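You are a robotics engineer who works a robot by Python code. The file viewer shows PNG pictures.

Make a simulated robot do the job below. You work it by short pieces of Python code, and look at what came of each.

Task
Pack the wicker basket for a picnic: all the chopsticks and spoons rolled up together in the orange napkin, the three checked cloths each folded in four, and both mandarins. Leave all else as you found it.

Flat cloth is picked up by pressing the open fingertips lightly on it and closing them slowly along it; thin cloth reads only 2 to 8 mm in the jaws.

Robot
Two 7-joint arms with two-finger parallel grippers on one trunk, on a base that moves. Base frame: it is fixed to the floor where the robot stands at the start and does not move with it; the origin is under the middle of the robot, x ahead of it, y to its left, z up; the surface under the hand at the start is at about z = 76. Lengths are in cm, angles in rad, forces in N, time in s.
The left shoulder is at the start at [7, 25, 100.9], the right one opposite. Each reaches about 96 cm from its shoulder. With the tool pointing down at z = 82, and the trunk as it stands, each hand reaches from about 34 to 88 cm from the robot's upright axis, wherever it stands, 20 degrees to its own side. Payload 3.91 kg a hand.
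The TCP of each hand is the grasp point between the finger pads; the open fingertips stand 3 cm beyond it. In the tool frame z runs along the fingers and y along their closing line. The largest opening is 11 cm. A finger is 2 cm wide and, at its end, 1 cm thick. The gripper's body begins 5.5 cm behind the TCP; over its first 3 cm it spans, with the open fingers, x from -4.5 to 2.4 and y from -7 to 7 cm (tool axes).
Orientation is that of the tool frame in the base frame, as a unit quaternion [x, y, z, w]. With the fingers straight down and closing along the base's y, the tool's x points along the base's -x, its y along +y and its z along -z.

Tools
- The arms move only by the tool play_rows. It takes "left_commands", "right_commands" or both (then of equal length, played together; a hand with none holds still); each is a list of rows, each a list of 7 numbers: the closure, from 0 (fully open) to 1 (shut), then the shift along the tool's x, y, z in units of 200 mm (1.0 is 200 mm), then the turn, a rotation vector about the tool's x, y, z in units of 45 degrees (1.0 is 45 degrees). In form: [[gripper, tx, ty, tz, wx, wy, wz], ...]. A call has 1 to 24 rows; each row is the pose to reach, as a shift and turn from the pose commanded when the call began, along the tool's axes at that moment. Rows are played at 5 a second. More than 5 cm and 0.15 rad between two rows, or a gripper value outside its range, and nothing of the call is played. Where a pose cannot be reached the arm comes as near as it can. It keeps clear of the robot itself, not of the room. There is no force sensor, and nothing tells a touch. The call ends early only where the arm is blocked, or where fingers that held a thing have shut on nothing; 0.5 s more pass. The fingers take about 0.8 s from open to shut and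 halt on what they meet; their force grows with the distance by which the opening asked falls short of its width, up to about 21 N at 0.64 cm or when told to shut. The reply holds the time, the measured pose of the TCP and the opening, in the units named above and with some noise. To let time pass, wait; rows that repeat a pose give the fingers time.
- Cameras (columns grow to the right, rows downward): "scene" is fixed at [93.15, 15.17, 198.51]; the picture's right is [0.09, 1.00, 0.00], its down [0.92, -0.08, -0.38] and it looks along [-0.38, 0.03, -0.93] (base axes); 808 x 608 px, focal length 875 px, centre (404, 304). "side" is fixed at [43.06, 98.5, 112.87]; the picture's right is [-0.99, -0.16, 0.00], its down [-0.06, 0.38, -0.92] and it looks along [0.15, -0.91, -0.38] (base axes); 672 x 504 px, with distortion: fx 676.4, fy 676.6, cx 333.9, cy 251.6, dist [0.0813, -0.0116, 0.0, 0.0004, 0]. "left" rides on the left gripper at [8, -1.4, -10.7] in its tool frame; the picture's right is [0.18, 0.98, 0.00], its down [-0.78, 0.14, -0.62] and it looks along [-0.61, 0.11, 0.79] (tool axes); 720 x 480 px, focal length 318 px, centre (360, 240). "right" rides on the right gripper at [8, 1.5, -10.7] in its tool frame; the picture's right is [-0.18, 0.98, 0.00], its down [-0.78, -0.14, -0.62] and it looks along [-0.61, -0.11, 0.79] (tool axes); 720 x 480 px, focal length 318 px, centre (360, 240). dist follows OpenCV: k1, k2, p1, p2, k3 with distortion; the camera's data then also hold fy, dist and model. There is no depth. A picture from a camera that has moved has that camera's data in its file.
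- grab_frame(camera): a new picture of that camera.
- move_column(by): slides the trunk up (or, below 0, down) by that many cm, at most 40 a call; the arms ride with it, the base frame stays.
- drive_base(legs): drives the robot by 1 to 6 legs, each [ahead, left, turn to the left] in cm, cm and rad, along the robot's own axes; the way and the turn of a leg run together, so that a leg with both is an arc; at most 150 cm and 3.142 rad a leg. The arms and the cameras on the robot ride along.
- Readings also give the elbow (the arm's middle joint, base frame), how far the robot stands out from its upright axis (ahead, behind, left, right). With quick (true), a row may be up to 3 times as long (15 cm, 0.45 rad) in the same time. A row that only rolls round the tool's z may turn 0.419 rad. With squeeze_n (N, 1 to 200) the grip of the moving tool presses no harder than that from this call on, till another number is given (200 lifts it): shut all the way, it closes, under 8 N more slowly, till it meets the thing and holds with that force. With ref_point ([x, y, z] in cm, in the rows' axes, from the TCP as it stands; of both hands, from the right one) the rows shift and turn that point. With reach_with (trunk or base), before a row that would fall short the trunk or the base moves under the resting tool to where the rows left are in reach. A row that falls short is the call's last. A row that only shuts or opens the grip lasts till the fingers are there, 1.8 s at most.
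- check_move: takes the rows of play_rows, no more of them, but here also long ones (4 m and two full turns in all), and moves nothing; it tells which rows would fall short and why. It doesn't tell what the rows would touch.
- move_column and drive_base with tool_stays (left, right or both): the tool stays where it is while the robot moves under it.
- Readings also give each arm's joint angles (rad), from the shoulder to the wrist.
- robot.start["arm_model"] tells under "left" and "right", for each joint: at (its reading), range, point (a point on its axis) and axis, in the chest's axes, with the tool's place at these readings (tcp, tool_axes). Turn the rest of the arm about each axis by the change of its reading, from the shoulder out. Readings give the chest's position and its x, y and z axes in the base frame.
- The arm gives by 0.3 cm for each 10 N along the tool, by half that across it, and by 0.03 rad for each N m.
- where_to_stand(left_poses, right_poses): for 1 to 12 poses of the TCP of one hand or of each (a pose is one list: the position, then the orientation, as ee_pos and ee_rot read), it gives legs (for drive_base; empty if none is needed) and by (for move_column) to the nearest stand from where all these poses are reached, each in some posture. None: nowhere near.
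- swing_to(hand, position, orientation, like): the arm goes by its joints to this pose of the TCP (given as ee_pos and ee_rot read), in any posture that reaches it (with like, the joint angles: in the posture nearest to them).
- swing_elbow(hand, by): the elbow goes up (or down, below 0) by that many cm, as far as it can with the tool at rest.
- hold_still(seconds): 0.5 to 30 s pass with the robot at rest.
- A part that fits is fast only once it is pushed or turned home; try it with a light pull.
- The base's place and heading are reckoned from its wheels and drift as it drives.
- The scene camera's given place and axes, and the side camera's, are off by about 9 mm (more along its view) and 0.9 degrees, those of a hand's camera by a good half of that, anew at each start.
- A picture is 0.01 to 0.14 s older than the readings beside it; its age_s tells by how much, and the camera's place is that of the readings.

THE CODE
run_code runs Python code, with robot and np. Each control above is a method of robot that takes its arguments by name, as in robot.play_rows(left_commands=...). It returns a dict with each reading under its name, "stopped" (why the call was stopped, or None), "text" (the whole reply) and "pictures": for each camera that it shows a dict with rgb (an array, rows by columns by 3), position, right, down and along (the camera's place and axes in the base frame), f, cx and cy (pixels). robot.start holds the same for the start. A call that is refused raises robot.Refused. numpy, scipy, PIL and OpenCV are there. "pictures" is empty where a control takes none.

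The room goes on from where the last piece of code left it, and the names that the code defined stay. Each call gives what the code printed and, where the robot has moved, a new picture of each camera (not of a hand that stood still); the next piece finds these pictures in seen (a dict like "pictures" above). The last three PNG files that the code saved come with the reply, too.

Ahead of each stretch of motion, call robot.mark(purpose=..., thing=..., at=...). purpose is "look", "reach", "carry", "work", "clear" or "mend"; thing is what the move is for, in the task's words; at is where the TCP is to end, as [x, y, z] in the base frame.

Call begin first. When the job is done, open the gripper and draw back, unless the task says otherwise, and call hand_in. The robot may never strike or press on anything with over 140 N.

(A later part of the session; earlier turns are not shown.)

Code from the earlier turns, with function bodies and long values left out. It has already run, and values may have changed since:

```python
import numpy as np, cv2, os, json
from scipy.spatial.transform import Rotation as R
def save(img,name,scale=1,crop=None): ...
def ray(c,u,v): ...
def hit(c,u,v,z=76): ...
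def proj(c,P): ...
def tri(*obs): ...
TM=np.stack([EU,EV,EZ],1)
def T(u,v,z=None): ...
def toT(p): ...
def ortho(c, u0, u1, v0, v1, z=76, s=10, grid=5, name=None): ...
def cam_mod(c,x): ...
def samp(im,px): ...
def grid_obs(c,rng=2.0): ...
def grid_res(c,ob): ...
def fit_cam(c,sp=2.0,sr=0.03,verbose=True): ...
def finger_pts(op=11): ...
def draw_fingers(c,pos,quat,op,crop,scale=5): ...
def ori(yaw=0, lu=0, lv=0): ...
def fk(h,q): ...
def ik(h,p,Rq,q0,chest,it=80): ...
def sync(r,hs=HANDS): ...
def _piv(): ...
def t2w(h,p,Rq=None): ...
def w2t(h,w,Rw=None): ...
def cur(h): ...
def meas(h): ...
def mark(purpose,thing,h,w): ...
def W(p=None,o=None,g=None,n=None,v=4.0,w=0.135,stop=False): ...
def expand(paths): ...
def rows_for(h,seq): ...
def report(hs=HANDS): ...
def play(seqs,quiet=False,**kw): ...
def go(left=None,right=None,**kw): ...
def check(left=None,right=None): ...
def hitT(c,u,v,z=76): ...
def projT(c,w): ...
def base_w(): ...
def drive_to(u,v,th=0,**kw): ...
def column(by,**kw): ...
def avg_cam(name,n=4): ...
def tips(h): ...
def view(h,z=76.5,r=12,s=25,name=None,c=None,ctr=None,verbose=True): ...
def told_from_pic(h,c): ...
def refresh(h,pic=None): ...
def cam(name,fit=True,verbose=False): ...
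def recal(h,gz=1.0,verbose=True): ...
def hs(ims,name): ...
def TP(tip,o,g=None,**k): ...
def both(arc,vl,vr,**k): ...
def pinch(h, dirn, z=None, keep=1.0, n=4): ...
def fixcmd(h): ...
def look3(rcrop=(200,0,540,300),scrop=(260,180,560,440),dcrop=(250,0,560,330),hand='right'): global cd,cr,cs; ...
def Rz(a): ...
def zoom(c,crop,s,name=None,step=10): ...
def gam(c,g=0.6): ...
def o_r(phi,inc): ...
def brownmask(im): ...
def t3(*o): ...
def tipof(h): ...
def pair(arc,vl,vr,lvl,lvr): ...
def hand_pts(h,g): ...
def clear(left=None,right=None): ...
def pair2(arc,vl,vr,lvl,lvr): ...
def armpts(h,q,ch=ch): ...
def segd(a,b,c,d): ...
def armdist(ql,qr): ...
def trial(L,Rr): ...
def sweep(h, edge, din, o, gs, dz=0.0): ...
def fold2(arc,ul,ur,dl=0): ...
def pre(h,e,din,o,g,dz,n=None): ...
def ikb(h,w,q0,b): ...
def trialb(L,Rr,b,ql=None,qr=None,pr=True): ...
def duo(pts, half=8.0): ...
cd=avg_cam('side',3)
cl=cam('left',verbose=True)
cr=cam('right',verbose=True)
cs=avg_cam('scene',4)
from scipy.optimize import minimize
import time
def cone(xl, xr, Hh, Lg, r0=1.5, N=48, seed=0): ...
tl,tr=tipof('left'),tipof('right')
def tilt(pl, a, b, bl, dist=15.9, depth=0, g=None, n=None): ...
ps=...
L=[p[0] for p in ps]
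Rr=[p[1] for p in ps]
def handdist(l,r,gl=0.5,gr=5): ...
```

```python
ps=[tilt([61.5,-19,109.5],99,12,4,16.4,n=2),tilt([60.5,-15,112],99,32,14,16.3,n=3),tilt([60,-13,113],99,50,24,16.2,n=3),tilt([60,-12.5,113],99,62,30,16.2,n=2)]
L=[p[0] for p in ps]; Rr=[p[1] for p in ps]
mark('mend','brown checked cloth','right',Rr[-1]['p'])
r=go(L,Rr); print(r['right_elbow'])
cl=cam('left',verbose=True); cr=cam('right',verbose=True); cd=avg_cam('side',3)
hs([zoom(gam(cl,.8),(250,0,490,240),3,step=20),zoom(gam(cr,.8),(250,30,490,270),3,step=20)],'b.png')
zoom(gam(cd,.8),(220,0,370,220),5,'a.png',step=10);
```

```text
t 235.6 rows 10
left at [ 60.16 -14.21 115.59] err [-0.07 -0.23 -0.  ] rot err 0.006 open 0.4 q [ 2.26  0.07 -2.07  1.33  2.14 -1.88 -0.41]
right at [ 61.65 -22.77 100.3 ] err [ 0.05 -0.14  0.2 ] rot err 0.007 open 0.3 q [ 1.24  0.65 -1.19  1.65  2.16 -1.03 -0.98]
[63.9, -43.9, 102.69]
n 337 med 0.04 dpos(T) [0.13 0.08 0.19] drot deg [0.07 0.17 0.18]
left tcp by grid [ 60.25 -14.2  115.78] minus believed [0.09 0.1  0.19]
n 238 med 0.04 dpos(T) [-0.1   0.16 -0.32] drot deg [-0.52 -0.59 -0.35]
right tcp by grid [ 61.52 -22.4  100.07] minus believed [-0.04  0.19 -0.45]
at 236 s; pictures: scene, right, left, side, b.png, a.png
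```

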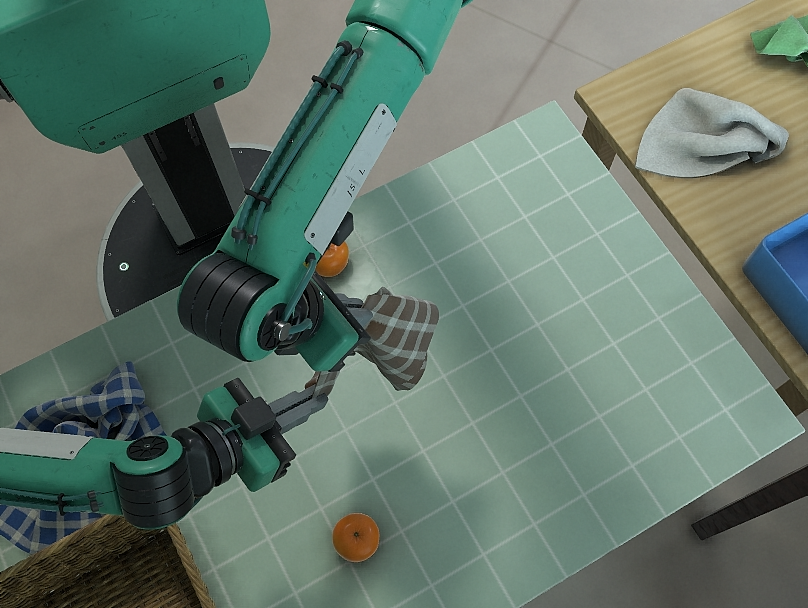

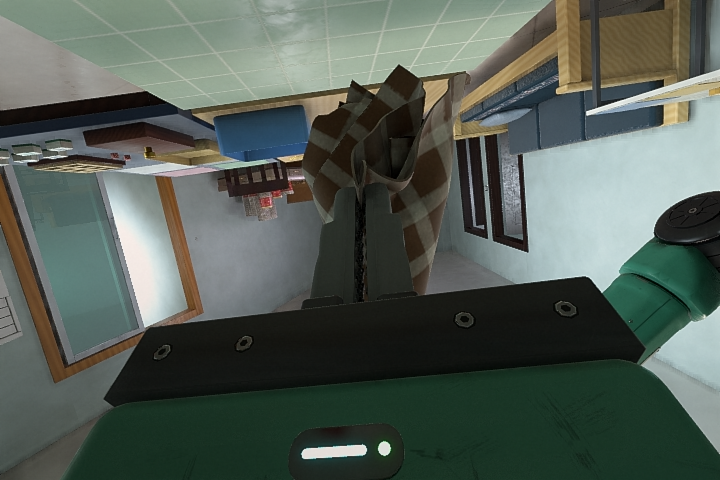

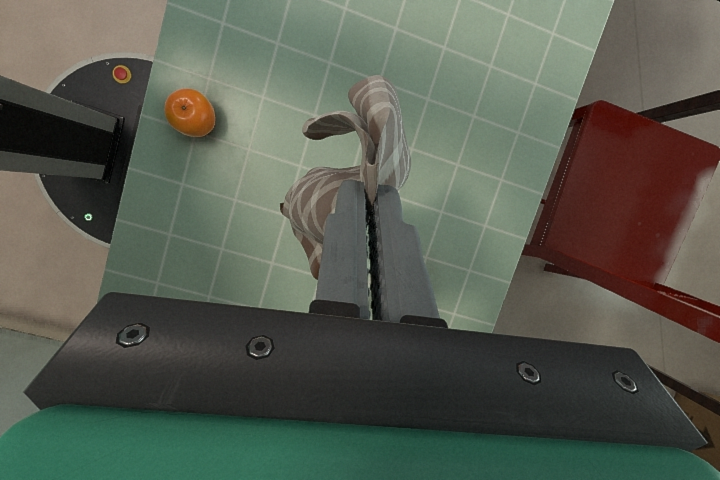

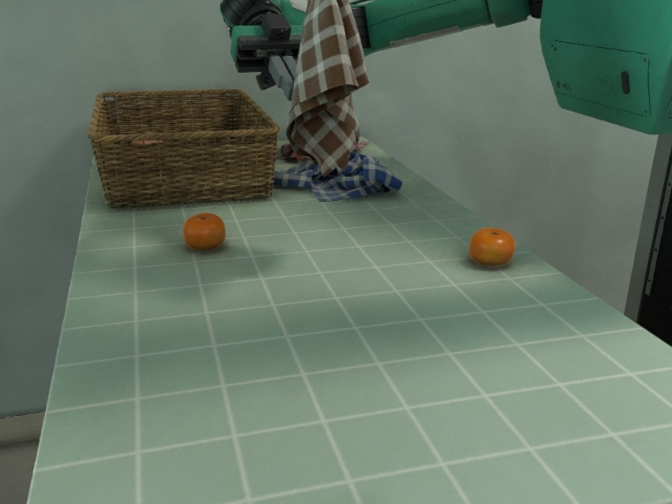

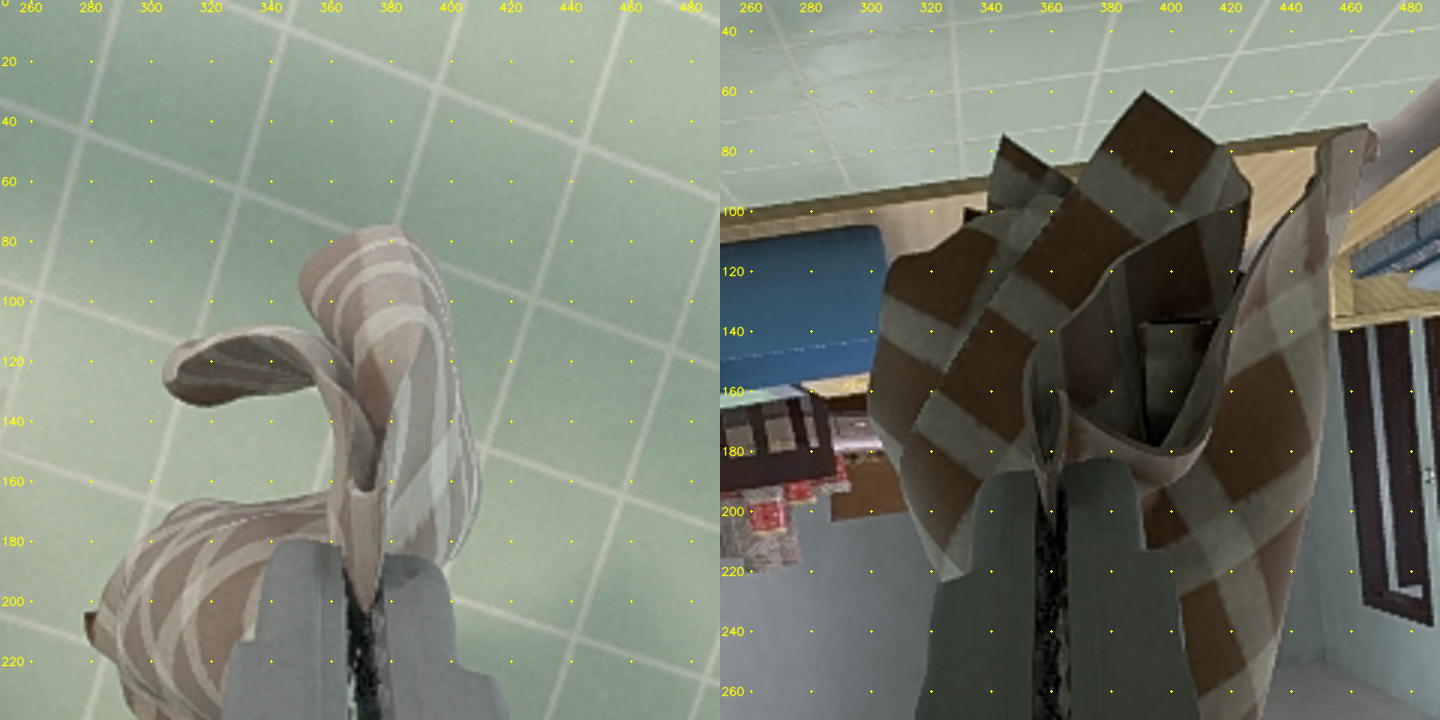

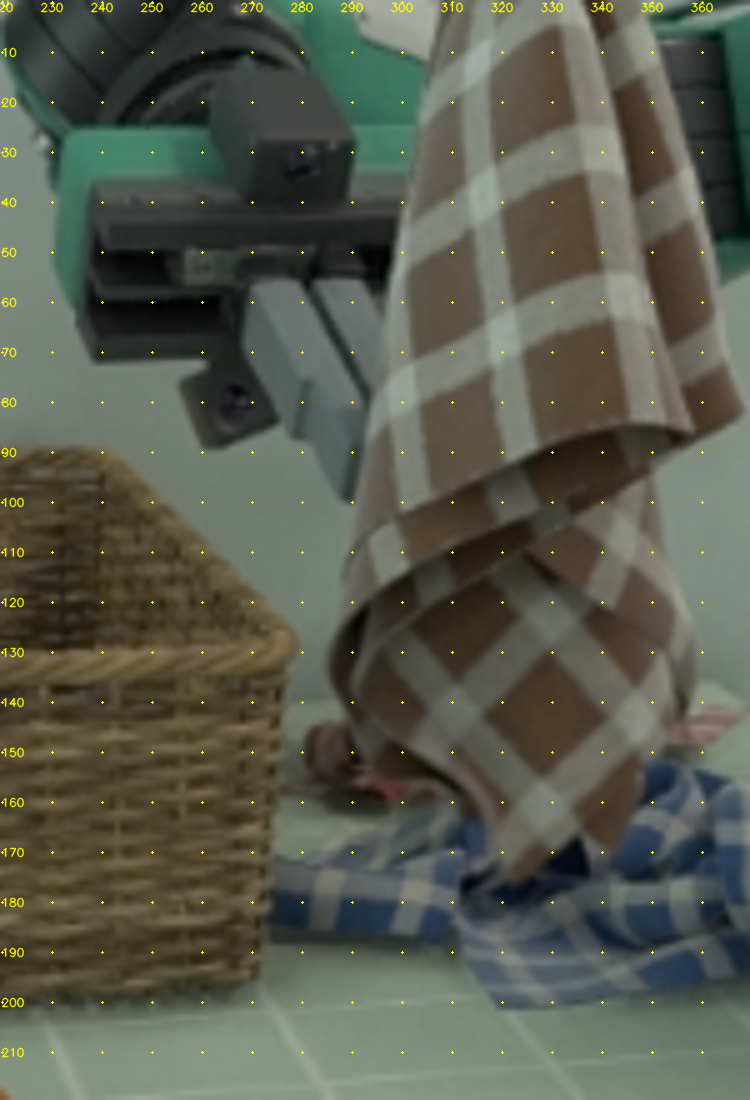

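```python
recal('left',verbose=False); cr=recal('right',verbose=False)
def ray(c,px,py):
    a=hitT(c,px,py,50); b=hitT(c,px,py,60); o=toT(c['position']); d=(a-b)/np.linalg.norm(a-b)
    v=c['along']+c['right']*(px-c['cx'])/c['f']+c['down']*(py-c['cy'])/c['f']; v=toT(v); return o,v/np.linalg.norm(v)
def on_sphere(c,px,py,ctr,rad):
    o,d=ray(c,px,py); b=(o-ctr)@d; D=b*b-((o-ctr)@(o-ctr)-rad*rad)
    return o+d*(-b-np.sqrt(max(D,0))), o+d*(-b+np.sqrt(max(D,0)))
pr,orr=meas('right'); tl=tipof('left'); print(tl,tipof('right'),np.linalg.norm(tl-tipof('right')))
for nm,px,rad in [('inner crease end',(391,137),19),('inner edge',(415,137),19.5),('outer crease end',(357,160),19),('bulge',(410,178),19),('near corner',(391,61),24),('far corner',(344,75),24)]:
    a,b=on_sphere(cr,*px,tl,rad); print(nm,a,orr.inv().apply(a-pr),'|',orr.inv().apply(b-pr))
c4=avg_cam('right',8); zoom(gam(c4,.55),(320,80,450,230),7,'b.png',step=10);
```

```text
[ 60.08 -12.39 113.2 ] [ 61.15 -19.83  98.23] 16.74966373626861
Traceback (most recent call last):
  File "code94", line 3, in ray
    a=hitT(c,px,py,50); b=hitT(c,px,py,60); o=toT(c['position']); d=(a-b)/np.linalg.norm(a-b)
  File "code8", line 82, in hitT
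    def hitT(c,u,v,z=76): return toT(hit(c,u,v,z))
                                     ~~~^^^^^^^^^
  File "code2", line 12, in hit
    d=ray(c,u,v); p=np.array(c['position'])
  File "code94", line 3, in ray
    a=hitT(c,px,py,50); b=hitT(c,px,py,60); o=toT(c['position']); d=(a-b)/np.linalg.norm(a-b)
RecursionError: maximum recursion depth exceeded
at 237 s; pictures: none, as the robot has not moved
```

```python
import linecache
src=''.join(linecache.getlines('code2')); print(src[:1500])
i=src.index('def ray'); j=src.index('\ndef ',i+5); exec(src[i:j])
def rayW(c,px,py):
    d=toT(ray(c,px,py)); return toT(c['position']),d/np.linalg.norm(d)
def on_sphere(c,px,py,ctr,rad):
    o,d=rayW(c,px,py); b=(o-ctr)@d; D=b*b-((o-ctr)@(o-ctr)-rad*rad)
    return o+d*(-b-np.sqrt(max(D,0))), o+d*(-b+np.sqrt(max(D,0)))
pr,orr=meas('right'); tl=tipof('left')
for nm,px,rad in [('inner crease end',(391,137),19),('inner edge',(415,137),19.5),('outer crease end',(357,160),19),('bulge',(410,178),19),('near corner',(391,61),24),('far corner',(344,75),24)]:
    a,b=on_sphere(cr,*px,tl,rad); print(nm,a,orr.inv().apply(a-pr),'|',orr.inv().apply(b-pr))
c4=avg_cam('right',8); zoom(gam(c4,.55),(320,80,450,230),7,'b.png',step=10);
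```

```text
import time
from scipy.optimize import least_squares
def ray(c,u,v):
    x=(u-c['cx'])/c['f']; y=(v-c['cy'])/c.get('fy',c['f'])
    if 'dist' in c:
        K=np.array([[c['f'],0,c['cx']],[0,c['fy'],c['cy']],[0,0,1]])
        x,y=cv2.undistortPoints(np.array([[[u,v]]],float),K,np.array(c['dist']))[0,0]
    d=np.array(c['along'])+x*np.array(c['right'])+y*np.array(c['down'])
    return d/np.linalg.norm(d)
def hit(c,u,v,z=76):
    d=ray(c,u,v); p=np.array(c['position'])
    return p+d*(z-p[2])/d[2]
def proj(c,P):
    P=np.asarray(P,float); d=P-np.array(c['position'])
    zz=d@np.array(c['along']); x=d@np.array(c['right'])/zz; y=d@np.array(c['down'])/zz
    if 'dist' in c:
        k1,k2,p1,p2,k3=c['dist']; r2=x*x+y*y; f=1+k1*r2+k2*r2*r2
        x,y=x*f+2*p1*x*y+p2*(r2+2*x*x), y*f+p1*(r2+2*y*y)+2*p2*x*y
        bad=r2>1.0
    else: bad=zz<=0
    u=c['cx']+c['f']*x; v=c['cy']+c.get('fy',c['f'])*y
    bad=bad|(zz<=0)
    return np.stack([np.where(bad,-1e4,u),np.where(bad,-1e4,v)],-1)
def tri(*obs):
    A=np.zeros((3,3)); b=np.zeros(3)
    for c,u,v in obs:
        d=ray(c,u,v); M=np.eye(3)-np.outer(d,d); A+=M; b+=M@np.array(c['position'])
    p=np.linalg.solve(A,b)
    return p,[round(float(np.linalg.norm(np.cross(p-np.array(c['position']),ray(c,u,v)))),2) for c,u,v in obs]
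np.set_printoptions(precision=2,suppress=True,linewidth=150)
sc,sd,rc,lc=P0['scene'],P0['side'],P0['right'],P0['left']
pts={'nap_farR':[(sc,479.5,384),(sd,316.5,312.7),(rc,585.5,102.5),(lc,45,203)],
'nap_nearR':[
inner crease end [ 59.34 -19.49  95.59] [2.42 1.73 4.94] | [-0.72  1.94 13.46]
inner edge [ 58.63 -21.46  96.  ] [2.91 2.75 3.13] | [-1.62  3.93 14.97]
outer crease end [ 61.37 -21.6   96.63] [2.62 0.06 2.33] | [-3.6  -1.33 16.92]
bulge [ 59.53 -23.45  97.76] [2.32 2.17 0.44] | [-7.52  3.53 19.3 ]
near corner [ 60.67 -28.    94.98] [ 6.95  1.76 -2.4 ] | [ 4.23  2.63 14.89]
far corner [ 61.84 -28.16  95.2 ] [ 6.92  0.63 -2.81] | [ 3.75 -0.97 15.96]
at 237 s; pictures: b.png
```

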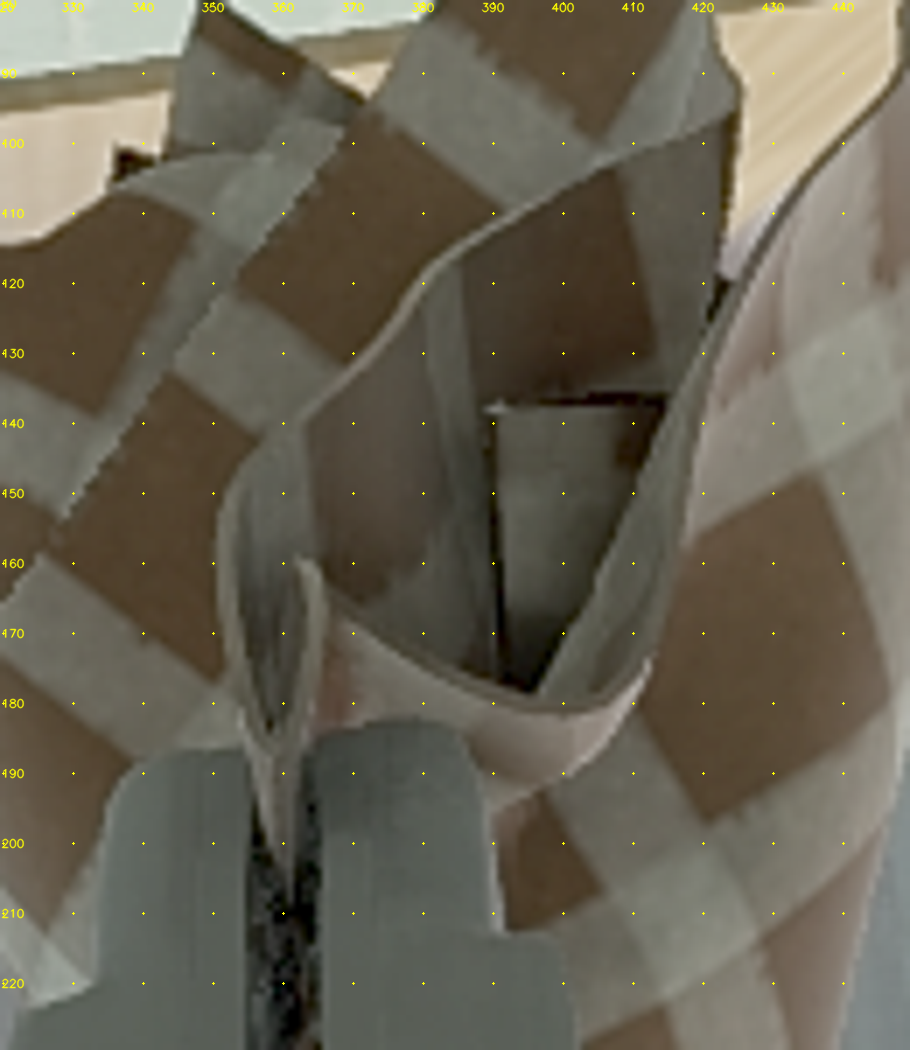

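```python
p,o=cur('right')
r=go(None,[W(p+o.apply([0,0.5,0.3]),o,4.0,n=2),W(p+o.apply([0,1.0,1.8]),o,7.5,n=3)])
time.sleep(1.0)
cr=avg_cam('right',5); cd=avg_cam('side',3); cl=cam('left')
zoom(gam(cr,.6),(250,60,500,300),4,'b.png',step=20);
zoom(gam(cd,.8),(220,0,390,220),4,'a.png',step=10);
```

```text
t 239.4 rows 5
right at [ 60.32 -21.08  98.78] err [-0.01 -0.04 -0.02] rot err 0.003 open 7.49 q [ 1.23  0.64 -1.21  1.69  2.12 -0.99 -0.94]
at 241 s; pictures: scene, right, side, b.png, a.png
```

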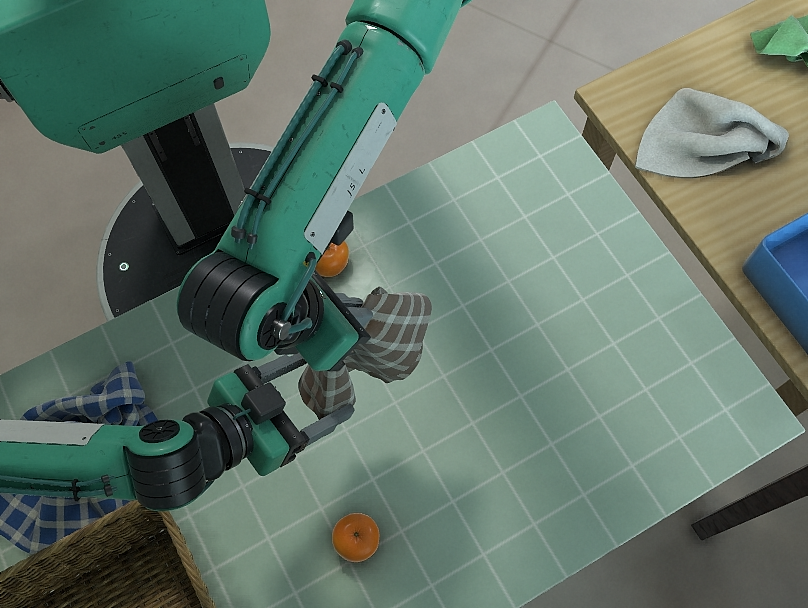

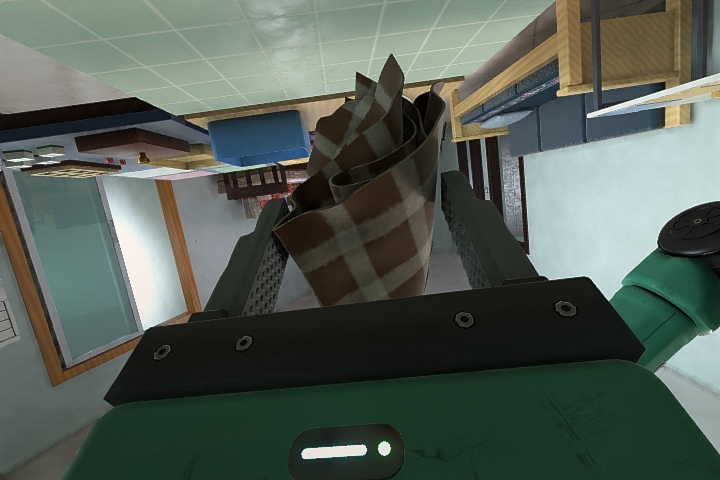

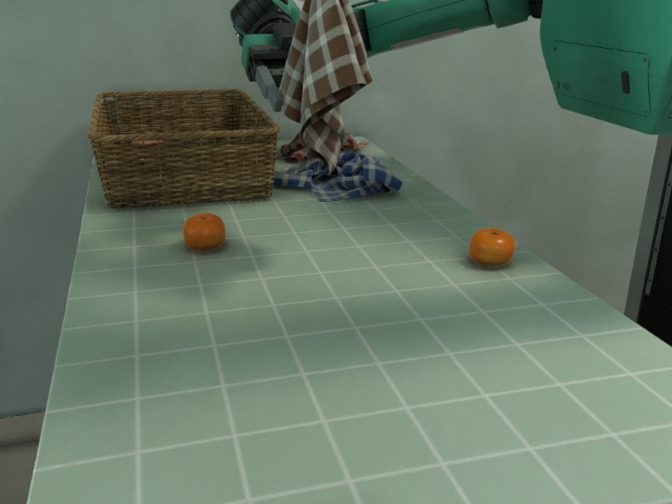

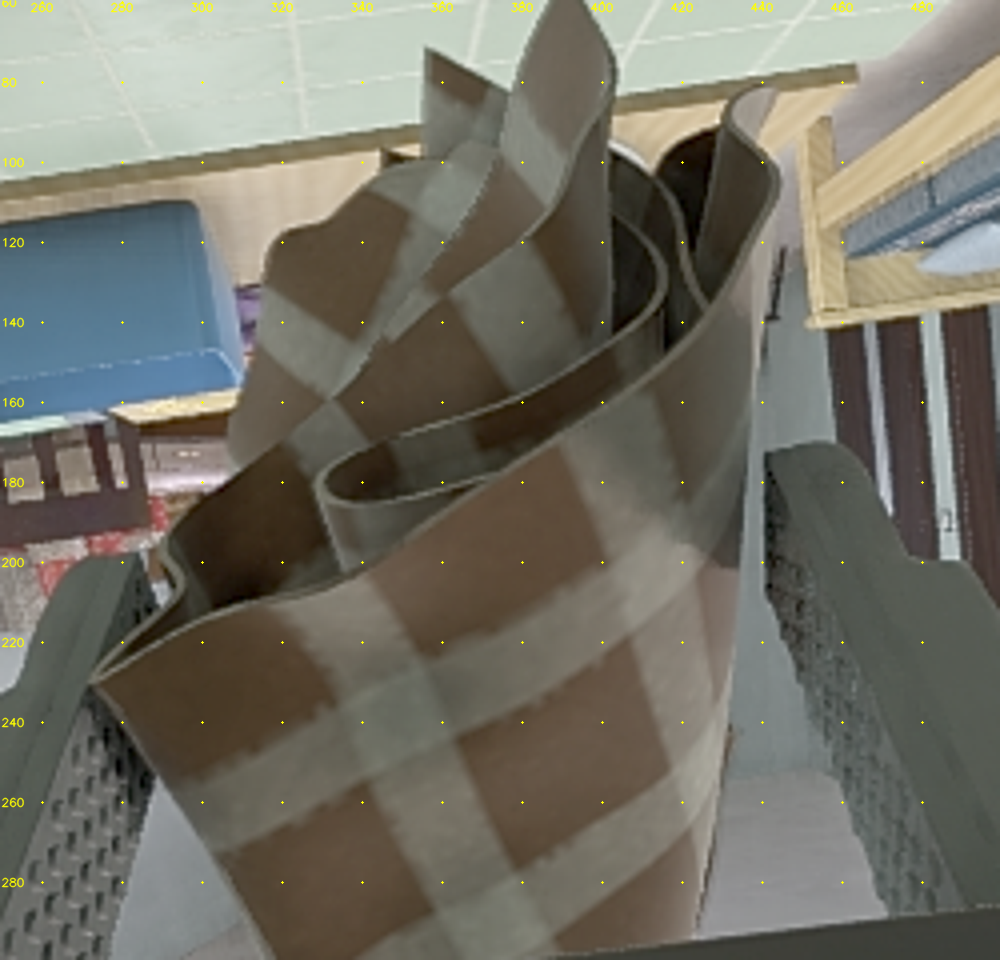

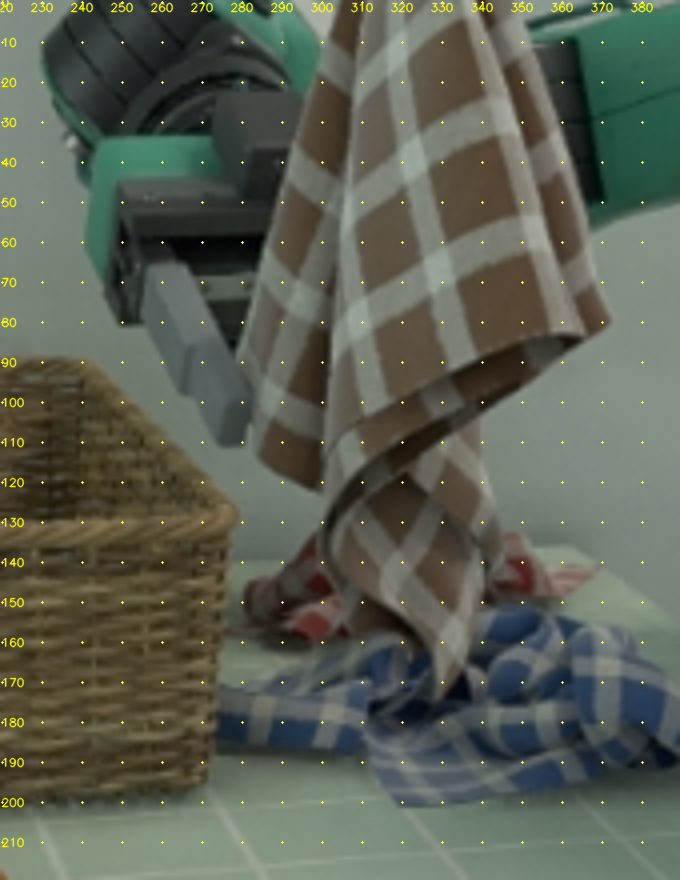

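```python
cr=cam('right',verbose=True); pr,orr=meas('right'); e=cr.get('tcp_err',0)
pts={}
for nm,px,rad in [('outer crease end',(273,230),19.6),('kink',(291,198),19.4),('outer far half a',(332,159),19.8),('outer far half b',(385,115),20.6),('inner crease',(330,181),19.2),('inner a',(380,160),19.6),('inner b',(415,130),20.5),('outer near a',(336,203),19.6),('outer near b',(392,167),20.2),('outer near c',(430,130),21.2)]:
    a,b=on_sphere(cr,*px,tl,rad); pts[nm]=a; print(nm,a,orr.inv().apply(a-pr-e))
print(t3((cr,273,230),(cd,280,101)))
cs=avg_cam('scene',3); zoom(gam(cs,.8),(270,270,450,450),5,'c.png',step=20);
```

```text
n 247 med 0.04 dpos(T) [-0.09  0.01  0.13] drot deg [-0.5  -0.6  -0.36]
right tcp by grid [ 60.28 -20.84  98.95] minus believed [-0.02  0.03  0.  ]
outer crease end [ 63.46 -23.9   97.7 ] [ 2.76 -2.66 -2.53]
kink [ 62.93 -22.29  96.76] [ 2.81 -2.38 -0.6 ]
outer far half a [ 61.18 -21.11  95.46] [ 3.28 -0.84  1.28]
outer far half b [ 58.1  -17.13  93.25] [3.17 1.59 6.2 ]
inner crease [ 61.4  -21.46  96.33] [ 2.69 -1.    0.54]
inner a [ 59.27 -21.37  95.8 ] [2.96 1.09 1.15]
inner b [ 57.63 -21.08  94.79] [3.59 2.66 2.1 ]
outer near a [ 61.27 -23.58  97.15] [ 2.93 -0.54 -1.69]
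outer near b [ 59.16 -23.31  96.23] [ 3.46  1.5  -0.73]
outer near c [ 57.69 -23.32  95.19] [ 4.27  2.95 -0.05]
(array([ 64.23, -18.63,  98.06]), [0.41, 0.41])
at 241 s; pictures: c.png
```

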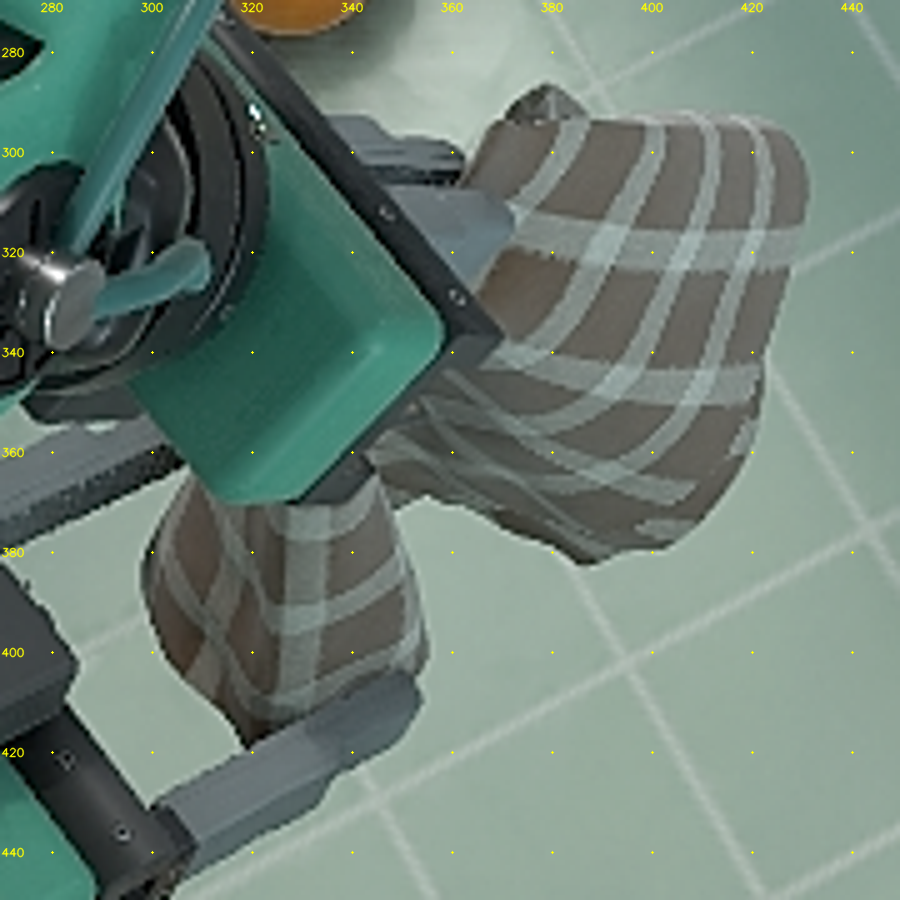

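```python
for sp in [(355,402),(320,418),(335,415)]:
    print(sp,t3((cr,273,230),(cs,*sp)))
o,d=rayW(cr,273,230)
for s in (9,10,11,12,13,14,15,16):
    P=o+d*s; print(s,P,'r %.1f'%np.linalg.norm(P-tl),'tool',orr.inv().apply(P-pr),'scene',proj(cs,TM@P).round(0),'side',proj(cd,TM@P).round(0))
print('fingertips',[ (proj(cs,TM@t).round(0),proj(cd,TM@t).round(0)) for t in tips('right')])
```

```text
(355, 402) (array([ 64.52, -16.69,  98.49]), [0.55, 0.55])
(320, 418) (array([ 63.8 , -21.1 ,  98.03]), [0.29, 0.29])
(335, 415) (array([ 64.28, -19.38,  98.16]), [0.19, 0.19])
9 [ 63.04 -25.77  97.54] r 20.8 tool [ 3.72 -1.94 -3.99] scene [283. 435.] side [276.  95.]
10 [ 63.26 -24.8   97.62] r 20.2 tool [ 3.21 -2.3  -3.21] scene [291. 433.] side [275.  96.]
11 [ 63.47 -23.83  97.71] r 19.6 tool [ 2.7  -2.67 -2.43] scene [299. 430.] side [275.  96.]
12 [ 63.69 -22.85  97.8 ] r 19.0 tool [ 2.19 -3.03 -1.65] scene [307. 427.] side [275.  97.]
13 [ 63.91 -21.88  97.88] r 18.4 tool [ 1.68 -3.4  -0.88] scene [315. 425.] side [275.  98.]
14 [ 64.12 -20.91  97.97] r 17.9 tool [ 1.17 -3.77 -0.1 ] scene [323. 422.] side [275.  98.]
15 [ 64.34 -19.94  98.06] r 17.4 tool [ 0.66 -4.13  0.68] scene [332. 419.] side [274.  99.]
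16 [ 64.55 -18.96  98.15] r 17.0 tool [ 0.15 -4.5   1.46] scene [340. 417.] side [274.  99.]
fingertips [(array([343., 410.]), array([282., 111.])), (array([349., 401.]), array([284.,  99.])), (array([311., 355.]), array([335.,  96.])), (array([306., 364.]), array([332., 108.]))]
at 241 s; pictures: none, as the robot has not moved
```

```python
for nm,px,s in [('outer crease end',(273,230),0),('kink',(291,198),2.5),('outer far half a',(332,159),5.5),('outer far half b',(385,115),9),('inner crease',(330,181),0),('inner a',(380,160),3),('inner b',(415,130),6),('outer near a',(336,203),2.6),('outer near b',(392,167),5.5),('outer near c',(430,130),8)]:
    a,b=on_sphere(cr,*px,tl,np.hypot(17.95,s-2.3)); pts[nm]=a; print(nm,a,orr.inv().apply(a-pr), 'scene',proj(cs,TM@a).round(0))
```

```text
outer crease end [ 64.04 -21.27  97.94] [ 1.36 -3.63 -0.39] scene [320. 423.]
kink [ 63.45 -18.77  96.76] [ 1.2  -3.44  2.43] scene [338. 411.]
outer far half a [ 61.22 -14.17  94.79] [ 0.66 -1.95  7.67] scene [363. 382.]
outer far half b [ 58.04 -16.77  93.18] [3.05 1.61 6.59] scene [334. 375.]
inner crease [ 61.46 -18.53  96.23] [ 1.41 -1.51  3.16] scene [332. 398.]
inner a [ 58.24 -13.94  95.26] [-0.08  0.97  8.06] scene [353. 360.]
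inner b [ 56.35 -16.13  94.07] [1.83 3.17 6.96] scene [332. 359.]
outer near a [ 61.31 -20.56  97.26] [ 1.43 -1.04  0.92] scene [316. 402.]
outer near b [ 58.26 -18.14  95.99] [1.21 1.59 4.05] scene [323. 375.]
outer near c [ 55.58 -16.39  94.23] [1.76 3.97 6.77] scene [327. 355.]
at 241 s; pictures: none, as the robot has not moved
```

```python
cr0=cr; p,o=cur('right')
o2=o*R.from_euler('x',-36,degrees=True); print('dir in old tool frame',o.inv().apply(o2.apply([0,0,1])))
tip=p+o.apply([-1.0,-1.3,3.0])
Rr=[TP(tip,o2,7.5,n=5)]
check(None,Rr); clear(None,Rr)
r=go(None,Rr); time.sleep(.5)
cr=avg_cam('right',4); cs=avg_cam('scene',3)
zoom(gam(cr,.6),(240,50,490,290),4,'b.png',step=20);
zoom(gam(cs,.8),(260,290,440,470),5,'c.png',step=20);
```

```text
dir in old tool frame [-0.    0.59  0.81]
5 rows: every row is in reach
right tips over table 20.1 body 18.1 mandarin 14.9 basket 9.1
t 242.1 rows 5
right at [ 63.14 -19.55  99.43] err [-0.06  0.05  0.02] rot err 0.007 open 7.49 q [ 1.31  0.28 -1.22  1.06  2.41 -1.74 -1.22]
at 243 s; pictures: scene, right, side, b.png, c.png
```

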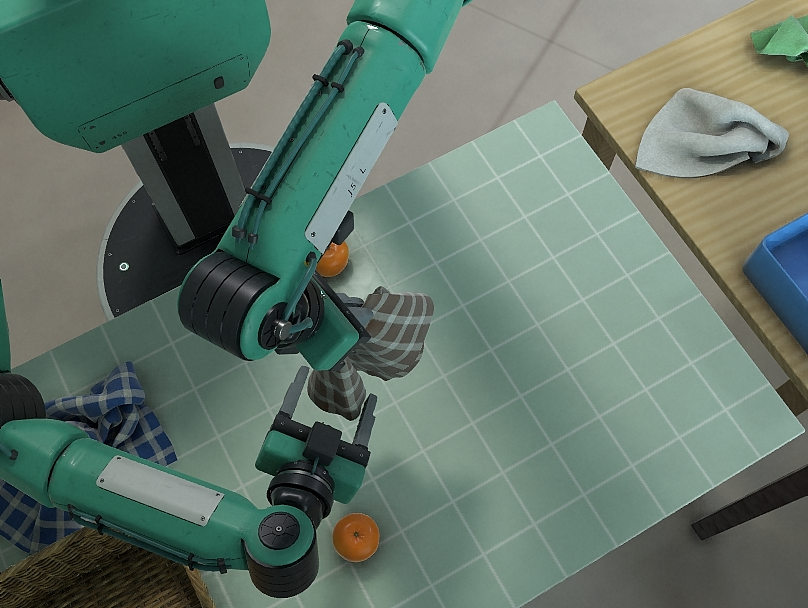

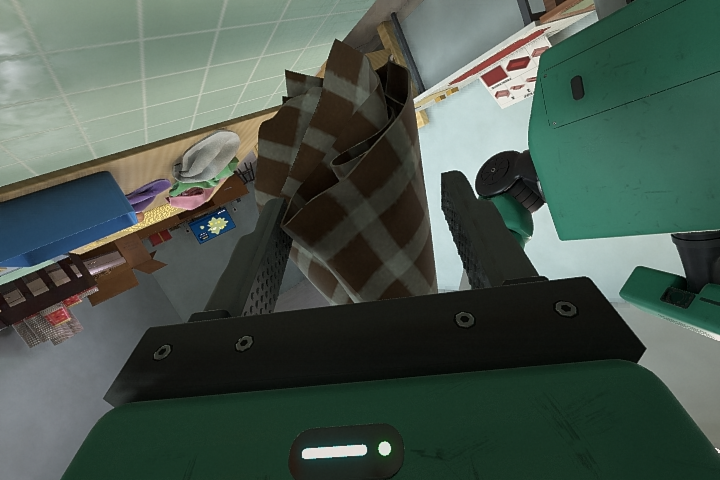

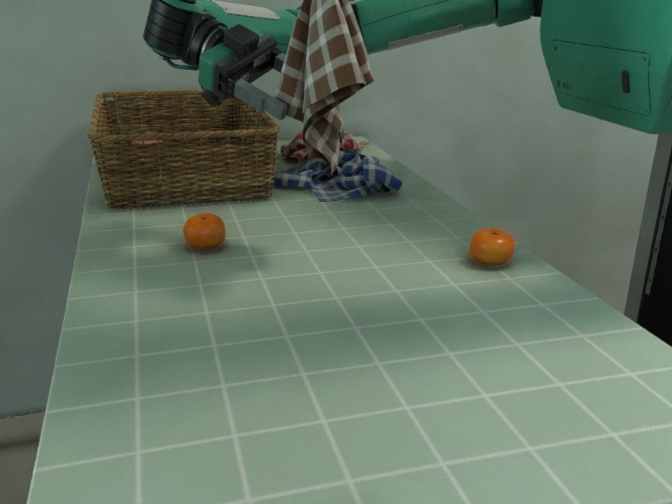

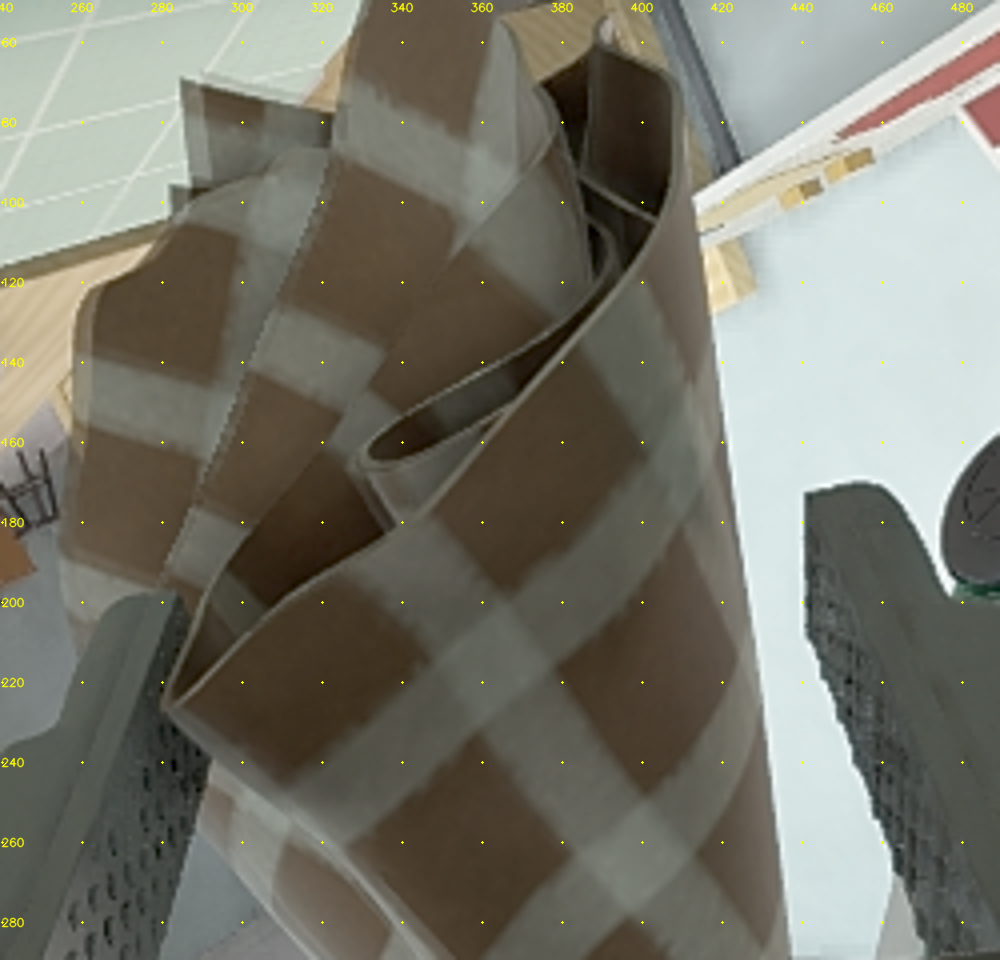

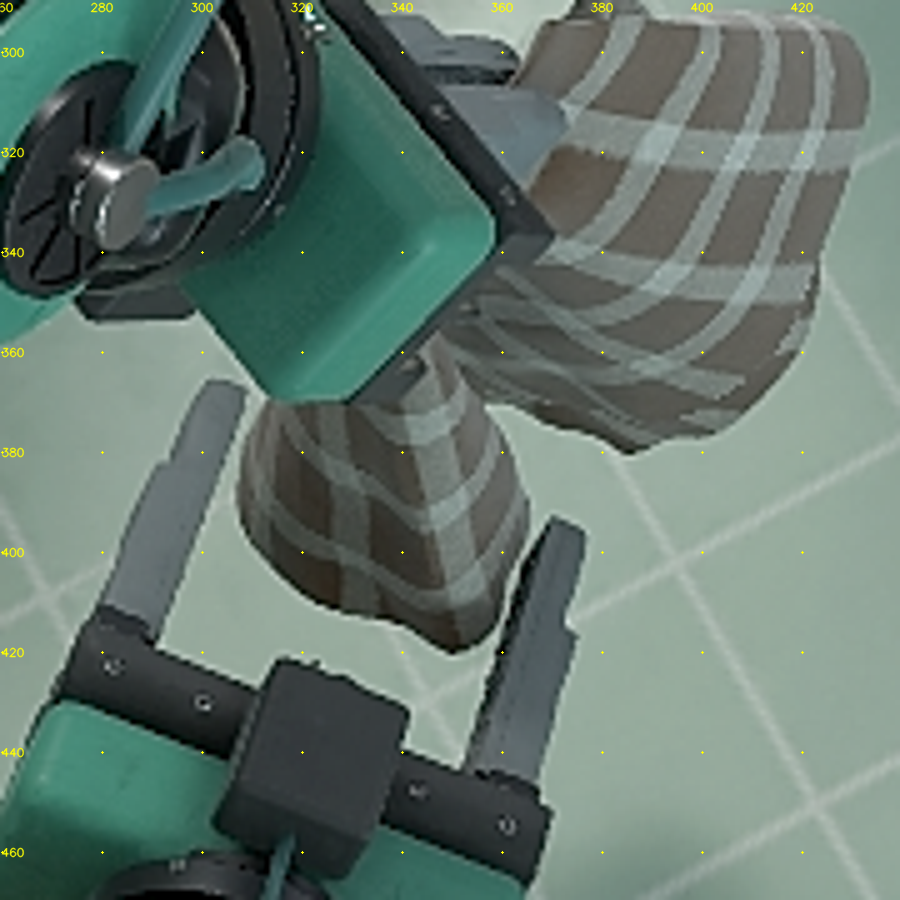

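```python
p,o=cur('right')
o3=o*R.from_euler('x',-8,degrees=True)
Rr=[TP(p+o.apply([-0.2,-0.2,5.3]),o3,7.0,n=2),TP(p+o.apply([-0.2,-1.9,5.4]),o3,1.6,n=6),TP(p+o.apply([-0.2,-2.2,5.4]),o3,0,n=2)]
check(None,Rr)
r=go(None,Rr); time.sleep(.3)
cr=avg_cam('right',4); cs=avg_cam('scene',3)
zoom(gam(cr,.6),(240,50,490,320),4,'b.png',step=20);
zoom(gam(cs,.8),(260,290,440,470),5,'c.png',step=20);
```

```text
10 rows: every row is in reach
t 245.3 rows 10
right at [ 63.42 -16.28  97.94] err [ 0.04  0.06 -0.  ] rot err 0.006 open 0.49 q [ 1.32  0.13 -1.23  0.85  2.41 -1.9  -1.28]
at 246 s; pictures: scene, right, side, b.png, c.png
```

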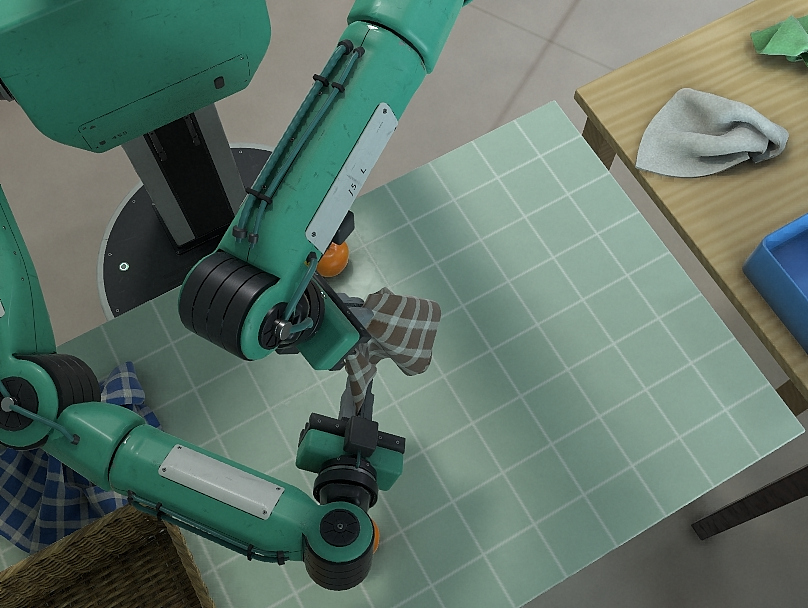

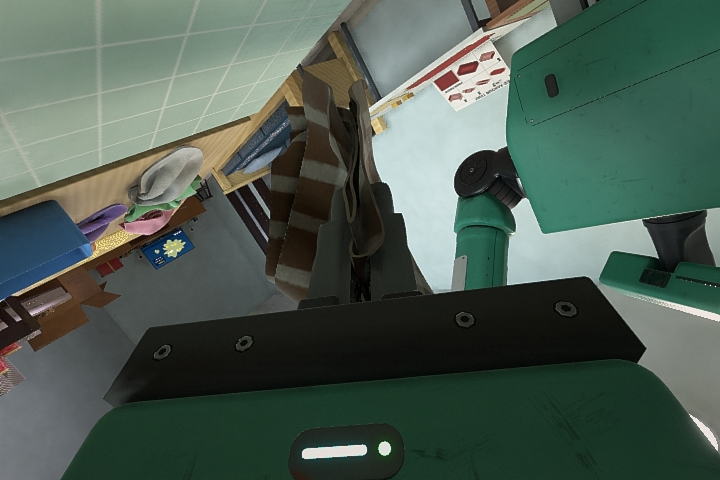

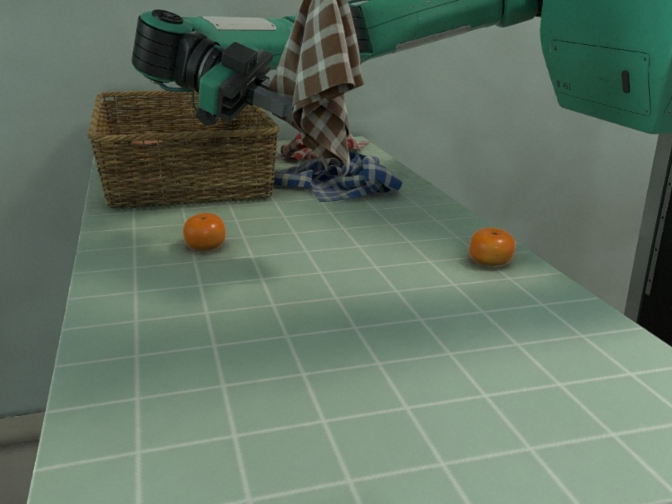

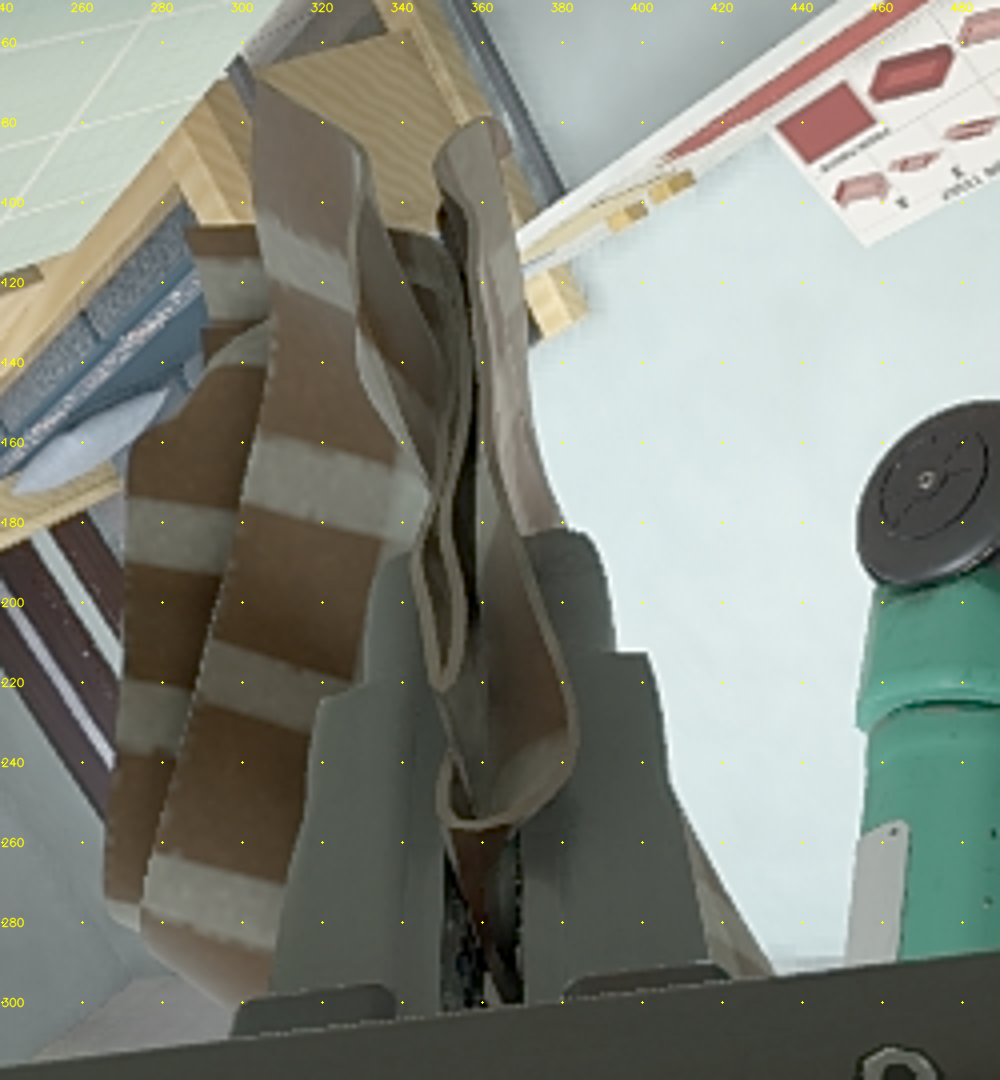

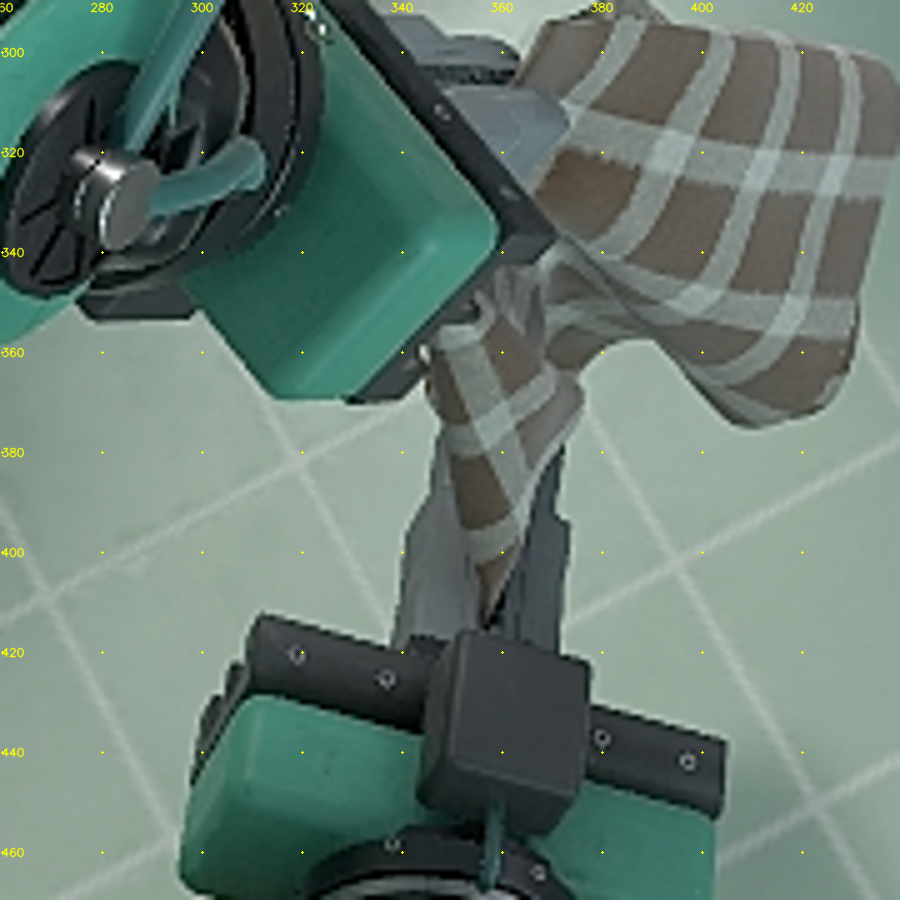

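```python
cr=recal('right'); pr,orr=meas('right'); tl=tipof('left'); tr=tipof('right')
print('left tip in right tool frame',orr.inv().apply(tl-pr),'tip distance',np.linalg.norm(tl-tr))
for nm,px in [('inner',(349,221)),('outer',(360,257)),('outer in jaws',(362,297))]:
    o,d=rayW(cr,*px); ot=orr.inv().apply(o-pr); dt=orr.inv().apply(d)
    print(nm,[ (ot+dt*(x-ot[0])/dt[0]).round(1) for x in (1,2,2.5,3)])
```

```text
n 197 med 0.03 dpos(T) [-0.06  0.03  0.05] drot deg [-0.41 -0.56 -0.13]
right tcp by grid [ 63.2  -16.03  98.02] minus believed [-0.06  0.07 -0.11]
left tip in right tool frame [-15.33   4.23  -0.64] tip distance 16.562644591680886
inner [array([ 1. , -0.5,  0. ]), array([ 2. , -0.3, -1.5]), array([ 2.5, -0.1, -2.2]), array([ 3., -0., -3.])]
outer [array([ 1. , -0.1, -2.4]), array([ 2. ,  0.1, -3.6]), array([ 2.5,  0.2, -4.2]), array([ 3. ,  0.3, -4.8])]
outer in jaws [array([ 1. ,  0. , -4.3]), array([ 2. ,  0.2, -5.2]), array([ 2.5,  0.3, -5.7]), array([ 3. ,  0.4, -6.1])]
at 246 s; pictures: none, as the robot has not moved
```

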